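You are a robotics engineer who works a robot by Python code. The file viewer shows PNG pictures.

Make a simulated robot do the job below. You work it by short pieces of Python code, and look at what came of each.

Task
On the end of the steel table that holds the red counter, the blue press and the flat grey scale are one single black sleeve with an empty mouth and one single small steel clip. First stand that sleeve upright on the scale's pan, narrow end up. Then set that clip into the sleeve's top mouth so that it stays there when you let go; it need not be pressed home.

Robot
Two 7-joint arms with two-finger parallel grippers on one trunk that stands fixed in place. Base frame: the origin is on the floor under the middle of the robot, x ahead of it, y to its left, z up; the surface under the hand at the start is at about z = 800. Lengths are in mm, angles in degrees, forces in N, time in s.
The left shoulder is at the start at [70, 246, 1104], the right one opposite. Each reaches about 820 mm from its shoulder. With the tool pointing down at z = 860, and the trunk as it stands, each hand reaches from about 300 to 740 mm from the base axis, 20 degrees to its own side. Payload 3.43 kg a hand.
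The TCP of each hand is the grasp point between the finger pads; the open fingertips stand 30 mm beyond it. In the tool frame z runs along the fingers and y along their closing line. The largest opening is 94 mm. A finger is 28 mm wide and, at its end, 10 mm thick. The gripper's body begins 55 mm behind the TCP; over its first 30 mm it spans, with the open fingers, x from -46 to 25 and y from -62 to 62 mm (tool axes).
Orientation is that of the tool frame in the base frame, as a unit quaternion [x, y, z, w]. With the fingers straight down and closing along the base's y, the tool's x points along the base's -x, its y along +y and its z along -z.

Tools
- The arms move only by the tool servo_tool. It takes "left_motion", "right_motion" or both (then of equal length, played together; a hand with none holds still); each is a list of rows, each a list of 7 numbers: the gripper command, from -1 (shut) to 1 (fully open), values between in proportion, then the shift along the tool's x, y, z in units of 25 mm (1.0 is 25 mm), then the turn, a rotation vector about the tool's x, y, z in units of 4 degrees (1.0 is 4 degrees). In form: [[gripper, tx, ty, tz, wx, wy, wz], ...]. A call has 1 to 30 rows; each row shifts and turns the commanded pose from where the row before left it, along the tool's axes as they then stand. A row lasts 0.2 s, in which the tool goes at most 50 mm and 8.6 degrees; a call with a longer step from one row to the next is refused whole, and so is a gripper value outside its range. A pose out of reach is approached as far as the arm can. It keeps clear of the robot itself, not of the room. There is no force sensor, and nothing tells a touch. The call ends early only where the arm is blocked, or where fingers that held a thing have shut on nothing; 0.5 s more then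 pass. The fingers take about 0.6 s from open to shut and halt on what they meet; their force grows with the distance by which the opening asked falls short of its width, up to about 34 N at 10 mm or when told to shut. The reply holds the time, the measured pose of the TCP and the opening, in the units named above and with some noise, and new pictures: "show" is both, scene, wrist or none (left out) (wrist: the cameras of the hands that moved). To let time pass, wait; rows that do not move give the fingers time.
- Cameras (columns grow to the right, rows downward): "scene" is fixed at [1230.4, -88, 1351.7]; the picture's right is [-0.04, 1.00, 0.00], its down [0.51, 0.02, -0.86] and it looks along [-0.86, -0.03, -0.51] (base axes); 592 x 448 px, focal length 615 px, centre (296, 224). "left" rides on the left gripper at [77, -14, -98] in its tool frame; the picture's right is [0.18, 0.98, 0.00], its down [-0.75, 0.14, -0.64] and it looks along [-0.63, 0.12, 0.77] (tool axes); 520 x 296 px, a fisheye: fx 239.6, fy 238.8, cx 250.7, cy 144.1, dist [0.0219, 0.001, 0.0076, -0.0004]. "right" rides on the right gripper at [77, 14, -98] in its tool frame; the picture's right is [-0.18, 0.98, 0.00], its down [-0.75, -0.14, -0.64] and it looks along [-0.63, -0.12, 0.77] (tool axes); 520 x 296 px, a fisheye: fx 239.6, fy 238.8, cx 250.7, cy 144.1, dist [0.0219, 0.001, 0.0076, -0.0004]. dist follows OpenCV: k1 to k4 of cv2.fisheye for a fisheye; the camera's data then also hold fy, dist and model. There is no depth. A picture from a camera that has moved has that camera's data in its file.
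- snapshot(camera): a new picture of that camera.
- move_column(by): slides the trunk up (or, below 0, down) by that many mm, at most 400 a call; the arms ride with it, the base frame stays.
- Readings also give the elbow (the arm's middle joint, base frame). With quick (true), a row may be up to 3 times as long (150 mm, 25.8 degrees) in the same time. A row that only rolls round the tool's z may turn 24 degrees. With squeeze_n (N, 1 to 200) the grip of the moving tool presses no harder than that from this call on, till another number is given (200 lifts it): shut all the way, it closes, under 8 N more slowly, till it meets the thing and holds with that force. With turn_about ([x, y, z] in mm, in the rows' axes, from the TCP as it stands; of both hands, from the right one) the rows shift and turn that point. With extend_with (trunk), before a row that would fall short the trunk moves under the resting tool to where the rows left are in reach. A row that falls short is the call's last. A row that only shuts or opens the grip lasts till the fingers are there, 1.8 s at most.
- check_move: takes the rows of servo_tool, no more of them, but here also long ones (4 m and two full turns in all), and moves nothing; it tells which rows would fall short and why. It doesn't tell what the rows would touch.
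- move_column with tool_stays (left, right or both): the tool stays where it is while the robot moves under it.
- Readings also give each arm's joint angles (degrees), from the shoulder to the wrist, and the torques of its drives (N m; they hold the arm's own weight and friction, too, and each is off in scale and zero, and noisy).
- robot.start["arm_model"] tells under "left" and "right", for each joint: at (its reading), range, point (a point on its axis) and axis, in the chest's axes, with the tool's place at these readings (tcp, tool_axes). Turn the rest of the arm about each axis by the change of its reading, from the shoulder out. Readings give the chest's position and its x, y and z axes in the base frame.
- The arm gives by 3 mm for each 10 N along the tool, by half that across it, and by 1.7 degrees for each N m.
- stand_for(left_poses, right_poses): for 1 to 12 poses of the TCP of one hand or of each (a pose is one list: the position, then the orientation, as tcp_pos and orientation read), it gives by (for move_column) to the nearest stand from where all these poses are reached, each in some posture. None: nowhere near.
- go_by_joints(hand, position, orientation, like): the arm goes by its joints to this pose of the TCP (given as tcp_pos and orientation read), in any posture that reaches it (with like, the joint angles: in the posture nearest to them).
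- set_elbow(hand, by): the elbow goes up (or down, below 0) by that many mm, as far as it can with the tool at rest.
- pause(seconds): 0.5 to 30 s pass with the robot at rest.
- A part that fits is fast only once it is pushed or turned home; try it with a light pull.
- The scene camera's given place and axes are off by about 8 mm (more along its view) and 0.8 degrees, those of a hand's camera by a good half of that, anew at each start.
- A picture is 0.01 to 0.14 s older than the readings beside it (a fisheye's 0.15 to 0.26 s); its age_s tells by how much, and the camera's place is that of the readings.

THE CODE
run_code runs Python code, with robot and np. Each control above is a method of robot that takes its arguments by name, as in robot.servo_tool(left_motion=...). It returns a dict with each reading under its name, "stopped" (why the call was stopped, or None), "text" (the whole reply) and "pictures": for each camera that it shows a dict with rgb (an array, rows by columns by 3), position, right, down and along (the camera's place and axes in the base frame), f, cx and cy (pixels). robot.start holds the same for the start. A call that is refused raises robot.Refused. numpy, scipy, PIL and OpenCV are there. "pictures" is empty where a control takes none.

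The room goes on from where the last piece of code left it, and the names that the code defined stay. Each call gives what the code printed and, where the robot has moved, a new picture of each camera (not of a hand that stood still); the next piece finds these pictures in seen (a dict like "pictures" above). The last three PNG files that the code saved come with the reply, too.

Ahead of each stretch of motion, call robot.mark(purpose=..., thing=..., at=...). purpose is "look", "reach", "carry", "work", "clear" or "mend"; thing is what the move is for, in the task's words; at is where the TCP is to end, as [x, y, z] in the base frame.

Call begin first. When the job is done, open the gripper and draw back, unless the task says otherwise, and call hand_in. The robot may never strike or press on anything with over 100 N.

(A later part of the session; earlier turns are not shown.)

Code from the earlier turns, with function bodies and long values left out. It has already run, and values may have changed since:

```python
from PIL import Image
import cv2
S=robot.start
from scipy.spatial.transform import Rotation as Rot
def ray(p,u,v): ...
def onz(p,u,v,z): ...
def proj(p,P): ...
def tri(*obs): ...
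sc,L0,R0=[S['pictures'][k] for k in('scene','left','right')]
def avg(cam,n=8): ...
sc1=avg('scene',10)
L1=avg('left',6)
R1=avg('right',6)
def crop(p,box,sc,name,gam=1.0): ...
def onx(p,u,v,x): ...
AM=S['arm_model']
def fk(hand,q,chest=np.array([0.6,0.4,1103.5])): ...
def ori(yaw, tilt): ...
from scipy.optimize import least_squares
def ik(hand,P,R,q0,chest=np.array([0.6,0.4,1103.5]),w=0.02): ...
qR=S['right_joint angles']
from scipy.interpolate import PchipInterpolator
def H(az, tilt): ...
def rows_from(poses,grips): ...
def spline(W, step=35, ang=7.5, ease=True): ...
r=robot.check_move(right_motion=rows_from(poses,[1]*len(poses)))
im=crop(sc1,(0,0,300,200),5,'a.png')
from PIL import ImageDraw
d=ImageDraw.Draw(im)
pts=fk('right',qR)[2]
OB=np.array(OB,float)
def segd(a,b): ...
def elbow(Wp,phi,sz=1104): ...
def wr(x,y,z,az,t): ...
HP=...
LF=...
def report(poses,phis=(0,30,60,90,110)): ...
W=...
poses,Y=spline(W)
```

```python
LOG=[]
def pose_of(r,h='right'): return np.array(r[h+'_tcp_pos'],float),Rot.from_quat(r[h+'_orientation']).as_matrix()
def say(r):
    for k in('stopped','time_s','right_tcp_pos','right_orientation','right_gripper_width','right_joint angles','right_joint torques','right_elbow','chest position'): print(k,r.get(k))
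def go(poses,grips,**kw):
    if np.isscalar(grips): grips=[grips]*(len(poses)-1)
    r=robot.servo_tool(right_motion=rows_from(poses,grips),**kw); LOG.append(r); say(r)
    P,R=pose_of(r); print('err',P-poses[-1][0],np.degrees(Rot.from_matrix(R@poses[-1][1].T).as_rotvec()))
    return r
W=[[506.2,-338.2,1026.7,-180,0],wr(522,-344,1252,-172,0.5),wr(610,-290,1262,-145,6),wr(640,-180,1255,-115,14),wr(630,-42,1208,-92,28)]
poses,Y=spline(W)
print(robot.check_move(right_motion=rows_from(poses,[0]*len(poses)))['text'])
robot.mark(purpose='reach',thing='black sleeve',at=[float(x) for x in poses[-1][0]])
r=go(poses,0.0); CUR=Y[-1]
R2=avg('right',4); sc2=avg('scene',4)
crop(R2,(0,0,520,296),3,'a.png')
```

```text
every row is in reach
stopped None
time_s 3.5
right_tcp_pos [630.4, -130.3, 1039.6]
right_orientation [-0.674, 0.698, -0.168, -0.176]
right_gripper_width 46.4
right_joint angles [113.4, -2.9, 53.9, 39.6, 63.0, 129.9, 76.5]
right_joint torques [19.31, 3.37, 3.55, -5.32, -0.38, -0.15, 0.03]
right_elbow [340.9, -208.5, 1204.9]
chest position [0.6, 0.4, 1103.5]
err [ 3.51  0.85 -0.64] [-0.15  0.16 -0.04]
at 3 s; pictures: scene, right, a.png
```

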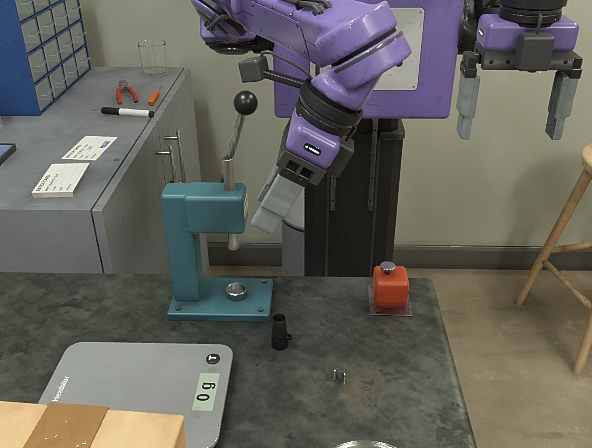

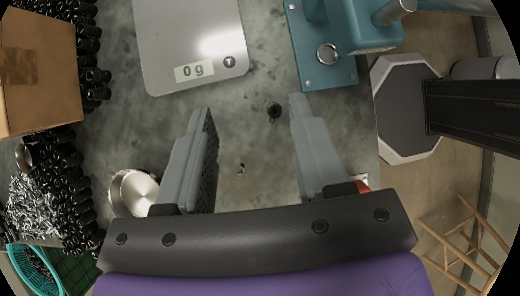

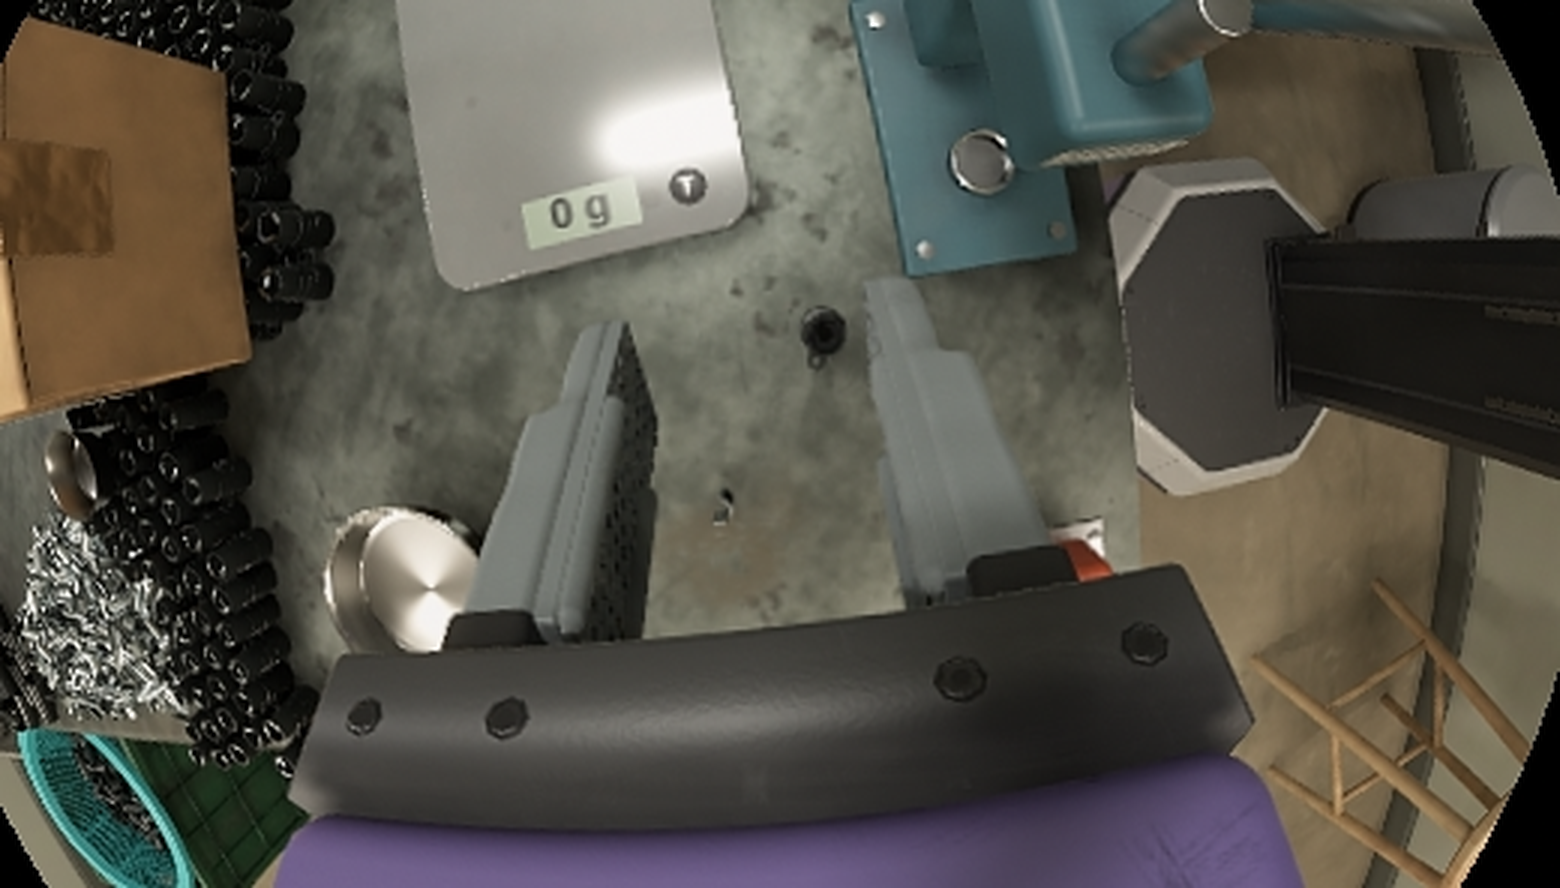

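```python
def camR(p): return np.stack([p['right'],p['down'],p['along']],1)
P0,Rr0=pose_of(S)
Tc=Rr0.T@(R0['position']-P0); Rc=Rr0.T@camR(R0); print(Tc,Rc)
P1,Rr1=pose_of(r); print(Rr1.T@(R2['position']-P1),Rr1.T@camR(R2)); print(R2['last'].keys())
print('cmd',poses[-1][1].T@(R2['position']-poses[-1][0]))
print('fk',fk('right',r['right_joint angles'])[0],fk('right',r['right_joint angles'])[2])
Wp=P1-190*Rr1[:,2]
for ph in (20,30,40,50,60): print(ph,elbow(Wp,ph))
print('ram top',tri((R2,1226/3,12/3),(R0,464.5,143)))
print('ring',tri((R2,982/3,161/3),(R0,354,42)))
print('bolt',tri((R2,1057/3,231/3),(R0,1134/3,46/3)))
print('tare',tri((R2,688/3,186/3),(sc,213,358.5),(L0,60+38/8,15+410/8)))
print('sleeve',onz(R2,823/3,330/3,825),'clip',onz(R2,724/3,507/3,808))
im=crop(sc2,(160,0,460,260),4,'a.png'); d=ImageDraw.Draw(im); pts=fk('right',r['right_joint angles'])[2]
for u,v in proj(sc2,np.r_[pts,[P1],[P1+Rr1@np.array([x,-28,30]) for x in(-14,14)]]): u-=160; d.ellipse([u*4-5,v*4-5,u*4+5,v*4+5],outline='red',width=2)
im.save('a.png')
L2=avg('left',2); crop(L2,(0,0,520,296),3,'b.png')
crop(R2,(225,90,300,185),10,'c.png')
```

```text
[ 77.86  15.29 -98.3 ] [[-0.18 -0.75 -0.63]
 [ 0.98 -0.14 -0.12]
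 [-0.   -0.64  0.77]]
[ 77.05  15.76 -97.43] [[-0.18 -0.75 -0.63]
 [ 0.98 -0.14 -0.12]
 [ 0.   -0.64  0.77]]
dict_keys(['stopped', 'text', 'taken', 'pictures'])
cmd [ 75.64  11.96 -97.57]
fk [ 629.29 -128.71 1037.97] [[  70.4  -176.5  1103.6 ]
 [  70.4  -245.7  1103.6 ]
 [ 150.13 -241.28 1138.03]
 [ 341.67 -207.06 1201.96]
 [ 443.49 -165.31 1216.92]
 [ 632.56  -39.38 1205.63]
 [ 631.61  -65.28 1157.12]]
20 (array([ 328.16, -179.09, 1220.45]), np.float64(609.0371452060344))
30 (array([ 333.04, -189.8 , 1215.05]), np.float64(609.0371452060344))
40 (array([ 337.85, -199.34, 1207.73]), np.float64(609.0371452060344))
50 (array([ 342.44, -207.42, 1198.71]), np.float64(609.0371452060344))
60 (array([ 346.67, -213.79, 1188.25]), np.float64(609.0371452060344))
ram top (array([ 526.44, -194.45, 1034.59]), [np.float64(3.78), np.float64(3.78)])
ring (array([ 527.27, -197.01,  818.57]), [np.float64(4.24), np.float64(4.24)])
bolt (array([ 493.41, -157.77,  811.13]), [np.float64(3.58), np.float64(3.58)])
tare (array([ 664.67, -213.22,  821.22]), [np.float64(5.83), np.float64(4.69), np.float64(8.33)])
sleeve [ 615.05 -127.28  825.  ] clip [682.03 -45.15 808.  ]
at 3 s; pictures: a.png, b.png, c.png
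```

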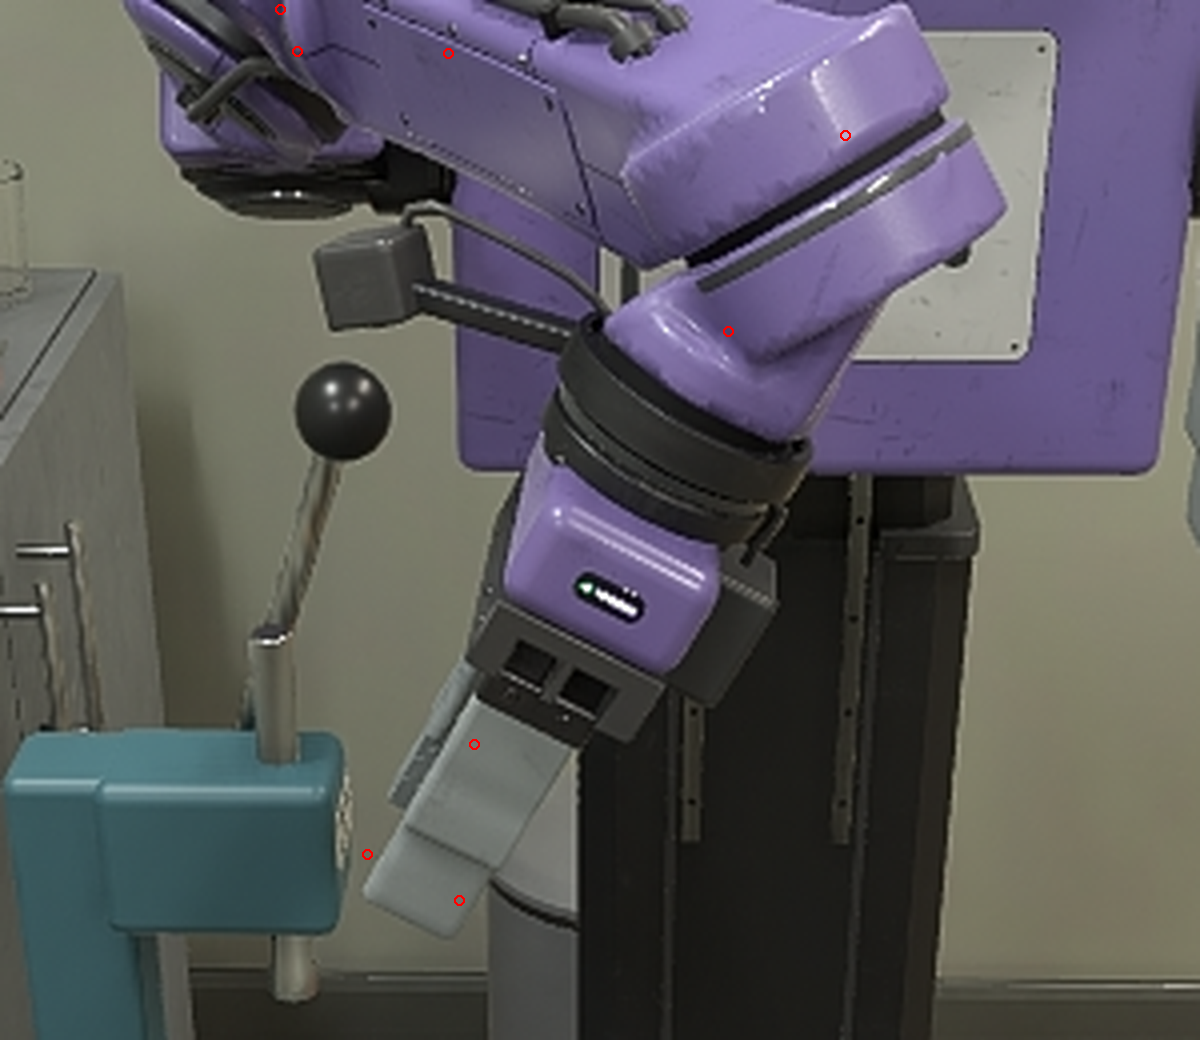

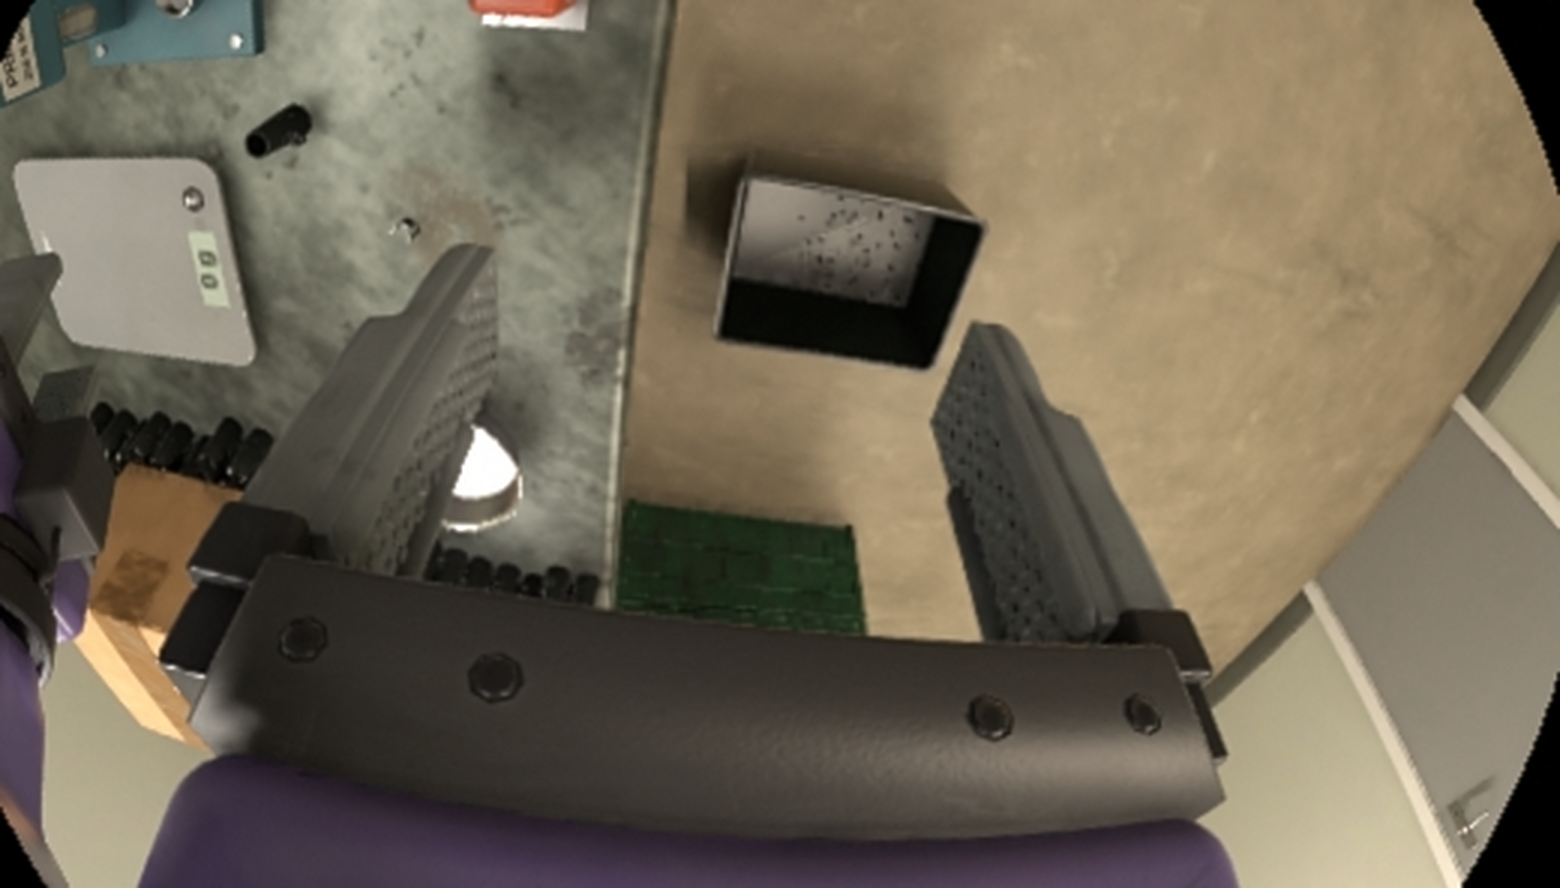

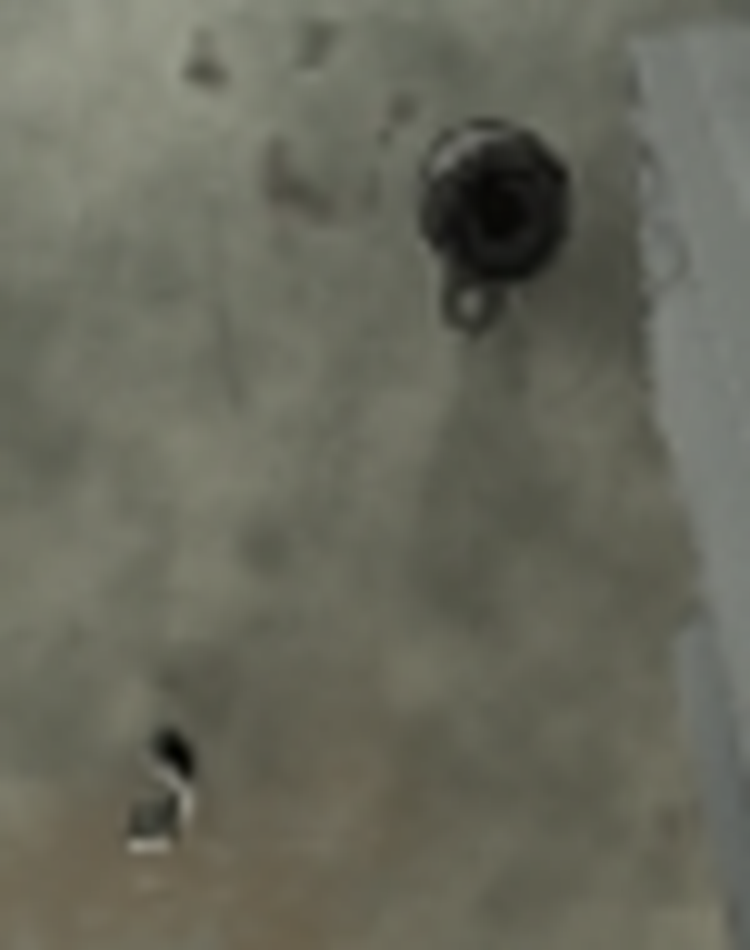

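```python
def gcrop(p,box,sc,gam=1.0,step=5,pts=None):
    a=p['f32'] if 'f32' in p else p['rgb'].astype(float)
    a=(255*(a/255.)**gam).clip(0,255).astype(np.uint8)
    im=Image.fromarray(a).crop(box); im=im.resize((im.width*sc,im.height*sc),Image.BICUBIC); d=ImageDraw.Draw(im)
    for u in range(-(-box[0]//step)*step,box[2],step):
        x=(u-box[0])*sc; d.line([x,0,x,8],fill='yellow'); d.text((x+2,8),str(u),fill='yellow')
        for v in range(-(-box[1]//step)*step,box[3],step): d.point([x,(v-box[1])*sc],fill='yellow')
    for v in range(-(-box[1]//step)*step,box[3],step):
        y=(v-box[1])*sc; d.line([0,y,8,y],fill='yellow'); d.text((10,y-4),str(v),fill='yellow')
    if pts is not None:
        for u,v in pts:
            x,y=(u-box[0])*sc,(v-box[1])*sc; d.ellipse([x-1.5,y-1.5,x+1.5,y+1.5],fill='red')
    return im
def hcat(ims,name):
    o=Image.new('RGB',(sum(i.width for i in ims),max(i.height for i in ims))); x=0
    for i in ims: o.paste(i,(x,0)); x+=i.width
    o.save(name)
hcat([gcrop(R1,(130,100,200,170),10,0.8),gcrop(R1,(310,75,380,145),10,0.8)],'a.png')
hcat([gcrop(R2,(165,95,235,165),10,0.8),gcrop(R2,(270,80,340,150),10,0.8)],'b.png')
hcat([gcrop(sc2,(240,175,310,245),10,0.8),gcrop(sc1,(60,120,130,190),10,0.8)],'c.png')
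```

```text
at 3 s; pictures: a.png, b.png, c.png
```

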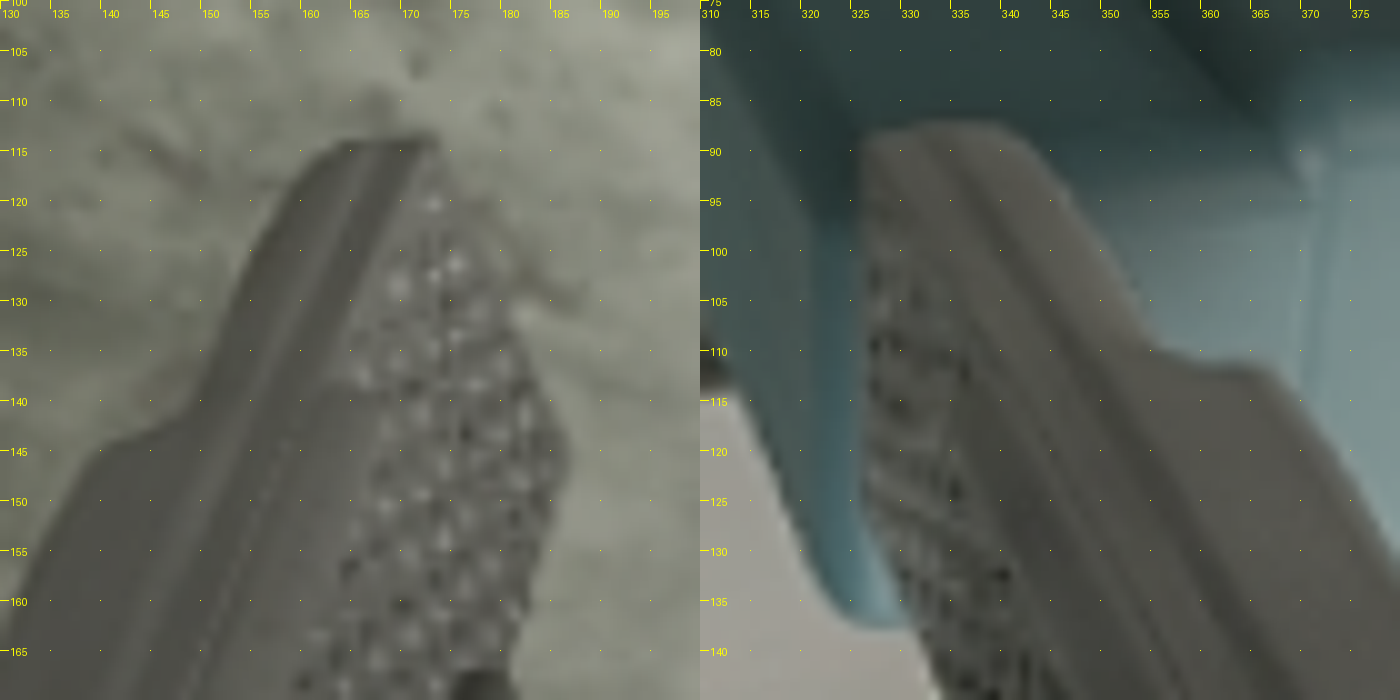

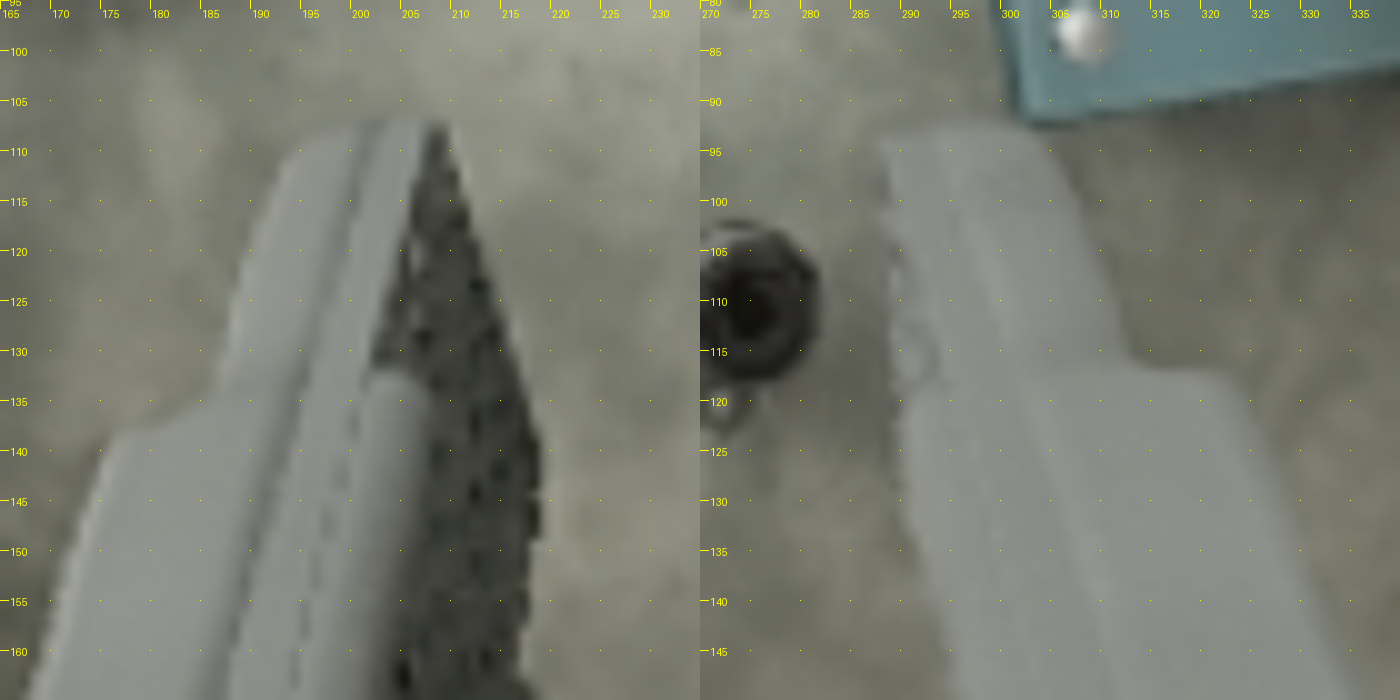

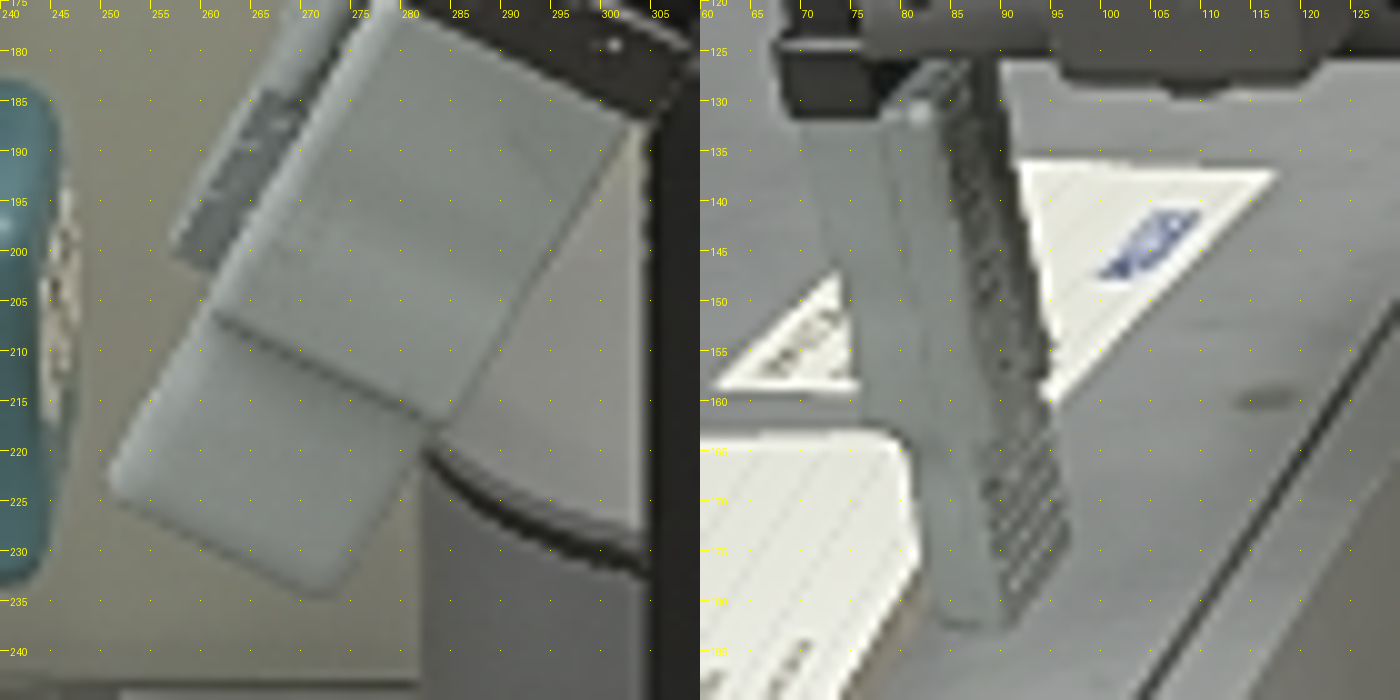

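```python
def orth(M):
    U,_,Vt=np.linalg.svd(M); return U@Vt
Rc=orth((Rr0.T@camR(R0)+Rr1.T@camR(R2))/2); Tc=np.array([77.2,14.4,-97.8])
def toolpose(p):
    R=orth(camR(p))@Rc.T; return p['position']-R@Tc,R
def corr(p,e):
    q=dict(p); C=orth(camR(p)); q['position']=np.array(p['position'])+C@e[:3]
    C=C@Rot.from_rotvec(np.radians(e[3:6])).as_matrix(); q['right'],q['down'],q['along']=C.T; return q
TOOLCAM={k:R0[k] for k in('f','fy','cx','cy','dist','model')}; TOOLCAM.update(position=Tc,right=Rc[:,0],down=Rc[:,1],along=Rc[:,2])
VIEWS={'sc':(sc1,'s'),'L':(L1,'l'),'R1':(R1,'r'),'R2':(R2,'r')}
FH=[(93.9,1,-1,173.8,113.2),(93.9,-1,-1,187,145),(93.9,1,1,326,88.2),(93.9,-1,1,326,126),(46.4,1,-1,209.3,107.3),(46.4,-1,-1,219.2,141.5),(46.4,1,1,288,93.3),(46.4,-1,1,289.8,130)]
FS=[('R2',46.4,1,-1,8.5,250.3,223.5),('R2',46.4,-1,-1,8.5,272,235.3),('R2',46.4,1,1,0,257,200.5),('R1',93.9,-1,-1,0,90.7,183),('R1',93.9,1,-1,0,97.3,173.8)]
hcat([gcrop(sc1,(160,270,280,370),7),gcrop(sc1,(360,250,420,350),7)],'a.png')
def rect(p,z,x0,x1,y0,y1,res=1.0):
    xs=np.arange(x0,x1,res);ys=np.arange(y0,y1,res);Yy,Xx=np.meshgrid(ys,xs)
    uv=proj(p,np.stack([Xx.ravel(),Yy.ravel(),np.full(Xx.size,z)],1)).astype(np.float32)-0.5
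    a=p['f32'].astype(np.float32) if 'f32' in p else p['rgb'].astype(np.float32)
    return cv2.remap(a,uv[:,0].reshape(Xx.shape),uv[:,1].reshape(Xx.shape),cv2.INTER_CUBIC).clip(0,255)
hcat([Image.fromarray(rect(p,800,460,860,-330,90,0.8).astype(np.uint8)) for p in(sc1,R2,L1)],'b.png')
```

```text
at 3 s; pictures: a.png, b.png
```

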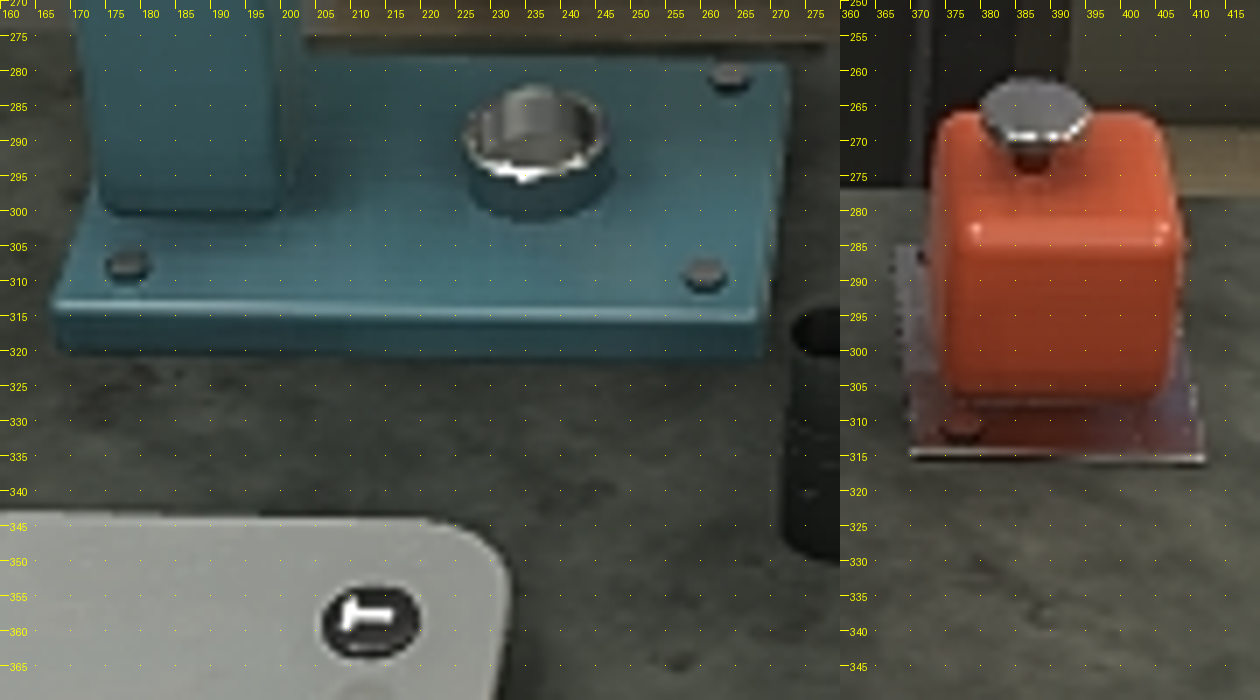

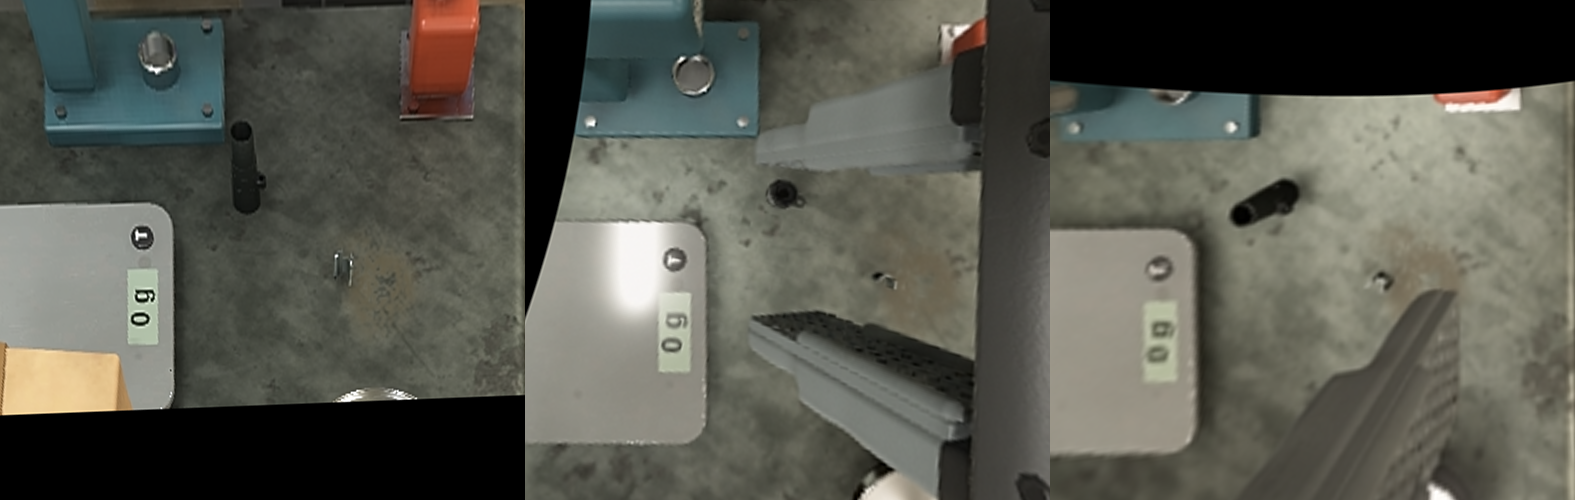

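```python
PTS={
'b1':{'sc':(264.2,280.5),'R1':(1134/3,46/3),'R2':(1057/3,231/3)},
'b2':{'sc':(260.6,308.6),'R2':(308.2,83.2),'L':(237/3,42/3)},
'b3':{'sc':(178.2,307.3),'R2':(876/3,20/3),'L':(101/3,51/3)},
'ring':{'sc':(236.3,288.8),'R1':(354.3,42),'R2':(982/3,161/3)},
'tare':{'sc':(212.9,358.7),'R2':(688/3,186/3),'L':(60+38/8,15+410/8)},
'knob':{'sc':(387.7,265.7),'R1':(1470/3,129/3)},
'ram':{'sc':(227.7,158.7),'R1':(1395/3,428/3),'R2':(1226/3,12/3)},
'stop':{'sc':(258+380/18,306+205/18),'L':(60+208/8,15+265/8),'R2':(273.6,108.4)},
'd1':{'sc':(400/2,746/2),'R2':(634/3,177/3),'L':(190/3,231/3)},
'd2':{'sc':(439/2,746/2),'R2':(643/3,224/3),'L':(216/3,233/3)},
'd3':{'sc':(426/2,822/2),'R2':(531/3,249/3),'L':(231/3,307/3)},
'd4':{'sc':(384/2,821/2),'R2':(522/3,202/3),'L':(206/3,305/3)},
}
def views_of(x):
    E={'r':x[0:6],'s':x[6:12],'l':x[12:18]}; V={}
    for i,(k,(p,t)) in enumerate(VIEWS.items()): V[k]=corr(p,E[t]+x[21+6*i:27+6*i])
    return V,E
def BA(verbose=True):
    names=list(PTS); nv=len(VIEWS); o=21+6*nv
    X0=[tri(*[(VIEWS[k][0],*uv) for k,uv in PTS[n].items()])[0] for n in names]
    x0=np.r_[np.zeros(18),13,1,800,np.zeros(6*nv),np.ravel(X0)]
    def f(x,det=False):
        V,E=views_of(x); a,b,zt=x[18:21]; X=x[o:].reshape(-1,3); D={}
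        D['prior']=np.r_[x[0:3]/4,x[3:6]/.45,x[6:9]/[7,7,12],x[9:12]/.7,x[12:15]/4,x[15:18]/.45,(a-13)/1,(b-1)/1.5,(zt-800)/10,(x[21:o].reshape(-1,6)/[.5,.5,.5,.12,.12,.12]).ravel()]
        tc=corr(TOOLCAM,E['r'])
        D['FH']=(proj(tc,[[sx*a,sy*(w/2+b),30] for w,sx,sy,u,v in FH])-np.array(FH)[:,3:]).ravel()/0.8
        rs=[]
        for k,w,sx,sy,t,u,v in FS:
            P,R=toolpose(VIEWS[k][0]); rs.append(proj(V['sc'],P+R@[sx*a,sy*(w/2+b+t),30])[0]-[u,v])
        D['FS']=np.ravel(rs)/1.0
        for k in V:
            idx=[i for i,n in enumerate(names) if k in PTS[n]]
            if idx: D[k]=(proj(V[k],X[idx])-[PTS[names[i]][k] for i in idx]).ravel()/0.5
        D['tab']=np.array([(X[i,2]-zt)/0.2 for i,n in enumerate(names) if n.startswith('T')])
        return D if det else np.concatenate(list(D.values()))
    s=least_squares(f,x0,loss='soft_l1',f_scale=2); x=s.x
    if verbose:
        print('r',x[:6],'s',x[6:12],'l',x[12:18],'a,b,zt',x[18:21])
        for k,v in f(x,True).items():
            if len(v): print(k,'rms',np.sqrt((v**2).mean()).round(2),'max',abs(v).max().round(2))
    X=dict(zip(names,x[o:].reshape(-1,3)))
    if verbose: print({k:v.round(1) for k,v in X.items() if not k.startswith('T')})
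    return *views_of(x),X,x
V,E,X,xx=BA()
hcat([Image.fromarray(rect(V[k],800,460,860,-330,90,0.8).astype(np.uint8)) for k in('sc','R2','L')],'b.png')
```

```text
r [-2.12 -5.25 -1.63  0.27  0.7   0.06] s [  0.97  -5.46 -17.1    0.26   0.16   0.65] l [ 0.19 -0.99  3.65  0.13  0.33  0.46] a,b,zt [ 13.67   0.86 800.  ]
prior rms 0.55 max 1.56
FH rms 0.75 max 1.32
FS rms 0.41 max 0.82
sc rms 0.88 max 3.32
L rms 0.39 max 0.74
R1 rms 0.23 max 0.38
R2 rms 1.15 max 4.51
{'b1': array([ 487.4, -162.1,  817.3]), 'b2': array([ 555.6, -162.7,  818. ]), 'b3': array([ 555.4, -279.5,  818.1]), 'ring': array([ 520.9, -200.3,  825.6]), 'tare': array([ 660.3, -214.5,  819.6]), 'knob': array([511.5,  18.3, 863.3]), 'ram': array([ 520.4, -199.1, 1034.4]), 'stop': array([ 611.1, -134.5,  847.1]), 'd1': array([ 685.4, -226.1,  818.8]), 'd2': array([ 685.4, -201.9,  819.4]), 'd3': array([ 744.9, -202.4,  818.3]), 'd4': array([ 744.9, -226.8,  818.5])}
at 3 s; pictures: b.png
```

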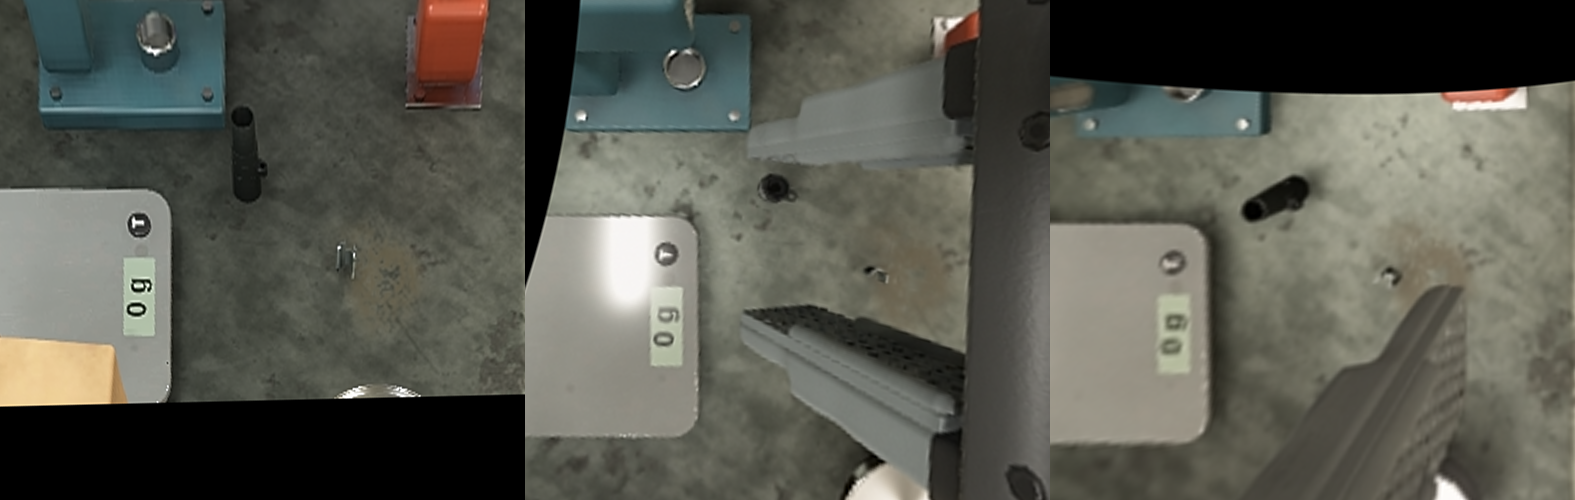

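```python
del PTS['ram']['R2']
V,E,X,xx=BA()
for x in (480,485,490,495): print(x,'ball',onx(V['sc'],245.8,103,x),'lever sc',onx(V['sc'],240,120,x),onx(V['sc'],230,156,x),'lever R1',onx(V['R1'],408,58,x),onx(V['R1'],519,119,x))
OB[:,0]-=11
print('base',onz(V['sc'],258+393/18,306+715/18,800), onz(V['L'],60+315/8,15+198/8,800))
ST=X['stop'].copy()
def pad(p,az,t,zp=23): return [*(np.array(p)-zp*H(az,t)[:,2]),az,t]
c=[*toolpose(R2)[0],*CUR[3:]]; print(c,CUR)
W=[c,wr(608,5,1120,-86,39),pad(ST+[0,0,40],-85,43)]
poses,Y=spline(W); report(poses,(0,30,45,60,90))
print(robot.check_move(right_motion=rows_from(poses,[0]*len(poses)))['text'])
report([(np.array(pad(ST-[0,0,6],-85,43)[:3]),H(-85,43))],(0,30,45,60,90))
```

```text
r [-1.67 -4.93 -1.84  0.37  0.54  0.08] s [  1.13  -5.97 -16.53   0.2    0.14   0.75] l [ 0.47 -0.94  3.37  0.08  0.28  0.48] a,b,zt [ 13.67   0.92 800.  ]
prior rms 0.55 max 1.38
FH rms 0.76 max 1.36
FS rms 0.46 max 0.88
sc rms 0.85 max 3.3
L rms 0.38 max 0.69
R1 rms 0.24 max 0.41
R2 rms 1.16 max 4.34
{'b1': array([ 487.5, -162.3,  816.9]), 'b2': array([ 555.7, -163. ,  817.7]), 'b3': array([ 555.4, -279.9,  818. ]), 'ring': array([ 520.9, -200.6,  825.2]), 'tare': array([ 660.5, -214.9,  819.6]), 'knob': array([512.1,  18. , 862.9]), 'ram': array([ 521.1, -198.8, 1034. ]), 'stop': array([ 611.3, -134.9,  846.9]), 'd1': array([ 685.5, -226.5,  818.9]), 'd2': array([ 685.6, -202.3,  819.5]), 'd3': array([ 745.2, -202.9,  818.6]), 'd4': array([ 745.1, -227.2,  818.7])}
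480 ball [ 480.   -176.81 1093.71] lever sc [ 480.   -185.66 1070.46] [ 480.   -202.21 1018.81] lever R1 [ 480.   -228.71  989.44] [ 480.   -204.18 1064.39]
485 ball [ 485.   -176.22 1095.49] lever sc [ 485.   -185.01 1072.39] [ 485.   -201.45 1021.08] lever R1 [ 485.   -220.32  977.61] [ 485.   -193.62 1059.19]
490 ball [ 490.   -175.62 1097.27] lever sc [ 490.   -184.36 1074.33] [ 490.   -200.69 1023.36] lever R1 [ 490.   -211.94  965.79] [ 490.   -183.07 1054.  ]
495 ball [ 495.   -175.03 1099.06] lever sc [ 495.   -183.71 1076.27] [ 495.   -199.93 1025.63] lever R1 [ 495.   -203.55  953.96] [ 495.   -172.51 1048.8 ]
base [ 612.95 -132.76  800.  ] [ 610.22 -134.12  800.  ]
[np.float64(629.3486000409505), np.float64(-130.2199020670906), np.float64(1039.2575713319736), np.float64(-92.0), np.float64(28.0)] [ 626.89 -131.15 1040.24  -92.     28.  ]
0 [ 629. -130. 1039.] wrist [ 632.  -41. 1207.] D 607 fore [138, 124, 113, 102, 77] hand 58 left 130
1 [ 626. -126. 1027.] wrist [ 627.  -29. 1191.] D 604 fore [137, 119, 108, 96, 70] hand 51 left 117
2 [ 621. -118. 1001.] wrist [ 616.   -8. 1156.] D 598 fore [133, 111, 98, 83, 56] hand 45 left 97
3 [ 616. -114.  973.] wrist [ 608.    5. 1121.] D 594 fore [128, 102, 87, 72, 47] hand 44 left 83
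4 [ 613. -115.  945.] wrist [ 603.   10. 1088.] D 592 fore [121, 93, 77, 62, 43] hand 41 left 76
5 [ 611. -117.  918.] wrist [ 600.   12. 1057.] D 591 fore [115, 85, 69, 55, 46] hand 42 left 78
6 [ 610. -119.  904.] wrist [ 599.   10. 1043.] D 590 fore [112, 80, 65, 52, 48] hand 48 left 85
every row is in reach
0 [ 610. -119.  858.] wrist [599.  10. 997.] D 597 fore [107, 77, 65, 59, 66] hand 48 left 114
at 3 s; pictures: scene
```

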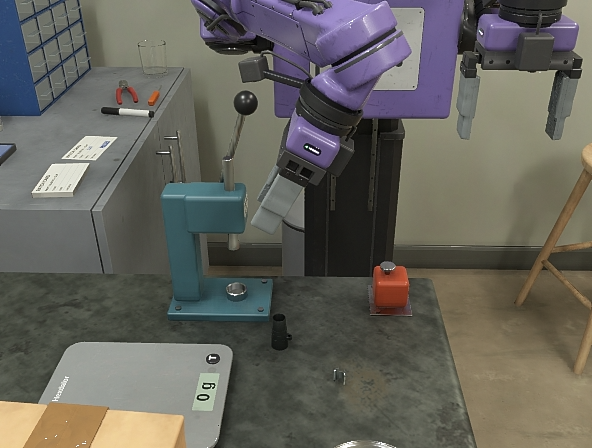

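```python
OB[0]=[485,-176,1095,16]
for i,t in enumerate(np.linspace(0,1,8)): OB[1+i]=[485,-220+44*t,977+118*t,5]
def jac(q):
    p,R,_=fk('right',q); J=np.zeros((6,7))
    for i in range(7):
        dq=np.array(q,float); dq[i]+=0.01; p2,R2_,_=fk('right',dq)
        J[:,i]=np.r_[p2-p,np.degrees(Rot.from_matrix(R2_@R.T).as_rotvec())]/0.01
    return p,R,J
def sim(poses,q,show=True):
    q=np.array(q,float)
    for i,((Pa,Ra),(Pb,Rb)) in enumerate(zip(poses[:-1],poses[1:])):
        for t in (.25,.5,.75,1,1):
            P=Pa+(Pb-Pa)*t; R=Rot.from_rotvec(t*Rot.from_matrix(Rb@Ra.T).as_rotvec()).as_matrix()@Ra
            p,Rq,J=jac(q); q+=np.linalg.pinv(J)@np.r_[P-p,np.degrees(Rot.from_matrix(R@Rq.T).as_rotvec())]
        pts=fk('right',q)[2]; hp=Pb+HP@Rb.T
        dh=(np.linalg.norm(hp[:,None]-OB[None,:,:3],axis=2)-OB[:,3]).min()
        if show: print(i+1,Pb.round(0),q.round(0),'elb',pts[3].round(0),'wr',pts[5].round(0),'fore',round(segd(pts[4],pts[5])),'hand',round(dh),'left',round(np.linalg.norm(LF-pts[5],axis=1).min()))
    return q
W0=[[506.2,-338.2,1026.7,-180,0],wr(522,-344,1252,-172,0.5),wr(610,-290,1262,-145,6),wr(640,-180,1255,-115,14),wr(630,-42,1208,-92,28)]
print(sim(spline(W0)[0],qR,False),r['right_joint angles'])
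sim(poses,r['right_joint angles'])
```

```text
[114.14  -1.72  54.44  41.63  62.82 129.82  77.31] [113.4, -2.9, 53.9, 39.6, 63.0, 129.9, 76.5]
1 [ 626. -126. 1027.] [113.  -3.  53.  42.  62. 129.  78.] elb [ 342. -206. 1200.] wr [ 627.  -29. 1191.] fore 103 hand 51 left 117
2 [ 621. -118. 1001.] [112.  -4.  52.  46.  60. 127.  81.] elb [ 344. -200. 1193.] wr [ 616.   -8. 1156.] fore 91 hand 45 left 97
3 [ 616. -114.  973.] [110.  -5.  51.  49.  58. 125.  84.] elb [ 346. -197. 1182.] wr [ 608.    5. 1121.] fore 78 hand 44 left 83
4 [ 613. -115.  945.] [107.  -6.  50.  50.  57. 124.  87.] elb [ 349. -195. 1169.] wr [ 603.   10. 1088.] fore 64 hand 41 left 76
5 [ 611. -117.  918.] [104.  -6.  50.  50.  55. 122.  90.] elb [ 352. -194. 1155.] wr [ 600.   11. 1057.] fore 52 hand 42 left 78
6 [ 610. -119.  904.] [103.  -6.  50.  51.  55. 121.  92.] elb [ 354. -195. 1147.] wr [ 599.   10. 1043.] fore 45 hand 48 left 85
at 3 s; pictures: none, as the robot has not moved
```

```python
def ikq(P,R,q0,j,val):
    rg=np.array(AM['right']['range'])
    def f(q):
        p,r_,_=fk('right',q); return np.r_[p-P,np.degrees(Rot.from_matrix(r_@R.T).as_rotvec())*3,q[j]-val]
    s=least_squares(f,np.clip(q0,rg[:,0]+.01,rg[:,1]-.01),bounds=(rg[:,0],rg[:,1])); return s.x,np.linalg.norm(s.fun)
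q_now=np.array(r['right_joint angles'])
mid=wr(612,-3,1135,-86,37); print(mid)
for q3 in (25,15,5):
    qm,e=ikq(np.array(mid[:3]),H(*mid[3:]),q_now,2,q3); print('q3',q3,qm.round(0),round(e,2),fk('right',qm)[2][3])
    sim(spline([mid,pad(ST+[0,0,40],-80,42),pad(ST-[0,0,6],-80,42)])[0],qm)
```

```text
[np.float64(619.976293833652), np.float64(-117.06631608052575), np.float64(983.2592530910144), -86, 37]
q3 25 [119. -15.  25.  48.  96. 109.  86.] 0.0 [ 325.62 -159.49 1214.01]
1 [ 616. -118.  968.] [119. -15.  25.  52.  96. 106.  89.] elb [ 326. -160. 1214.] wr [ 605.   -0. 1117.] fore 111 hand 41 left 86
2 [ 611. -119.  937.] [118. -15.  25.  56.  94. 101.  94.] elb [ 328. -159. 1208.] wr [ 592.    4. 1080.] fore 101 hand 36 left 77
3 [ 609. -120.  905.] [115. -15.  25.  57.  93.  98.  98.] elb [ 332. -157. 1194.] wr [ 587.    5. 1047.] fore 91 hand 47 left 83
4 [ 609. -120.  874.] [110. -16.  24.  55.  92.  96. 100.] elb [ 338. -155. 1174.] wr [ 587.    5. 1015.] fore 81 hand 50 left 101
5 [ 609. -120.  858.] [108. -16.  24.  54.  92.  95. 101.] elb [ 340. -154. 1163.] wr [587.   5. 999.] fore 78 hand 45 left 113
q3 15 [121. -20.  15.  48. 109. 105.  85.] 0.0 [ 317.28 -141.29 1217.21]
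1 [ 616. -118.  968.] [121. -20.  15.  52. 109. 102.  88.] elb [ 316. -140. 1218.] wr [ 605.   -0. 1117.] fore 123 hand 41 left 86
2 [ 611. -119.  937.] [120. -21.  16.  56. 108.  96.  93.] elb [ 317. -136. 1213.] wr [ 592.    4. 1080.] fore 115 hand 36 left 77
3 [ 609. -120.  905.] [117. -21.  15.  57. 107.  93.  97.] elb [ 322. -134. 1199.] wr [ 587.    5. 1047.] fore 107 hand 47 left 83
4 [ 609. -120.  874.] [112. -22.  14.  55. 106.  91.  99.] elb [ 328. -132. 1179.] wr [ 587.    5. 1015.] fore 99 hand 50 left 101
5 [ 609. -120.  858.] [110. -22.  14.  54. 106.  90. 100.] elb [ 331. -132. 1168.] wr [587.   5. 999.] fore 96 hand 45 left 113
q3 5 [121. -23.   8.  48. 118. 103.  83.] 2.92 [ 311.87 -128.75 1216.61]
1 [ 616. -118.  968.] [122. -24.   8.  52. 118.  99.  86.] elb [ 310. -125. 1218.] wr [ 605.   -0. 1117.] fore 130 hand 41 left 86
2 [ 611. -119.  937.] [121. -25.   9.  56. 117.  93.  91.] elb [ 309. -120. 1213.] wr [ 592.    4. 1080.] fore 124 hand 36 left 77
3 [ 609. -120.  905.] [118. -26.   8.  57. 116.  89.  95.] elb [ 314. -117. 1199.] wr [ 587.    5. 1047.] fore 118 hand 47 left 83
4 [ 609. -120.  874.] [113. -26.   7.  55. 116.  87.  98.] elb [ 320. -117. 1179.] wr [ 587.    5. 1015.] fore 111 hand 50 left 101
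5 [ 609. -120.  858.] [111. -26.   6.  54. 116.  87.  99.] elb [ 323. -116. 1168.] wr [587.   5. 999.] fore 108 hand 45 left 113
at 3 s; pictures: none, as the robot has not moved
```

```python
qm,e=ikq(np.array(mid[:3]),H(*mid[3:]),q_now,2,18)
for t in np.linspace(0,1,5):
    p,R,pts=fk('right',q_now+(qm-q_now)*t); print(p.round(0),round(segd(pts[4],pts[5])))
robot.mark(purpose='reach',thing='black sleeve',at=[float(x) for x in mid[:3]])
r=robot.go_by_joints(hand='right',position=[float(x) for x in mid[:3]],orientation=[float(x) for x in Rot.from_matrix(H(*mid[3:])).as_quat()],like=[float(x) for x in qm])
say(r); P,R=pose_of(r); print(P-mid[:3],np.degrees(Rot.from_matrix(R@H(*mid[3:]).T).as_rotvec()))
R3=avg('right',4); sc3=avg('scene',4); print(toolpose(R3)[0])
crop(R3,(0,0,520,296),3,'a.png')
```

```text
[ 629. -129. 1038.] 109
[ 625. -116. 1021.] 111
[ 621. -111. 1005.] 115
[ 619. -111.  992.] 119
[ 620. -117.  983.] 124
stopped None
time_s 5.0
right_tcp_pos [619.8, -116.3, 981.9]
right_orientation [0.693, -0.648, 0.231, 0.217]
right_gripper_width 46.4
right_joint angles [119.6, -17.4, 19.7, 47.5, 103.1, 107.4, 85.6]
right_joint torques [18.05, 4.07, -0.05, -6.97, -0.43, -0.07, 0.01]
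right_elbow [320.8, -148.6, 1214.6]
chest position [0.6, 0.6, 1103.4]
[-0.18  0.77 -1.36] [ 0.05  0.08 -0.18]
[ 619.76 -117.06  983.09]
at 5 s; pictures: scene, right, a.png
```

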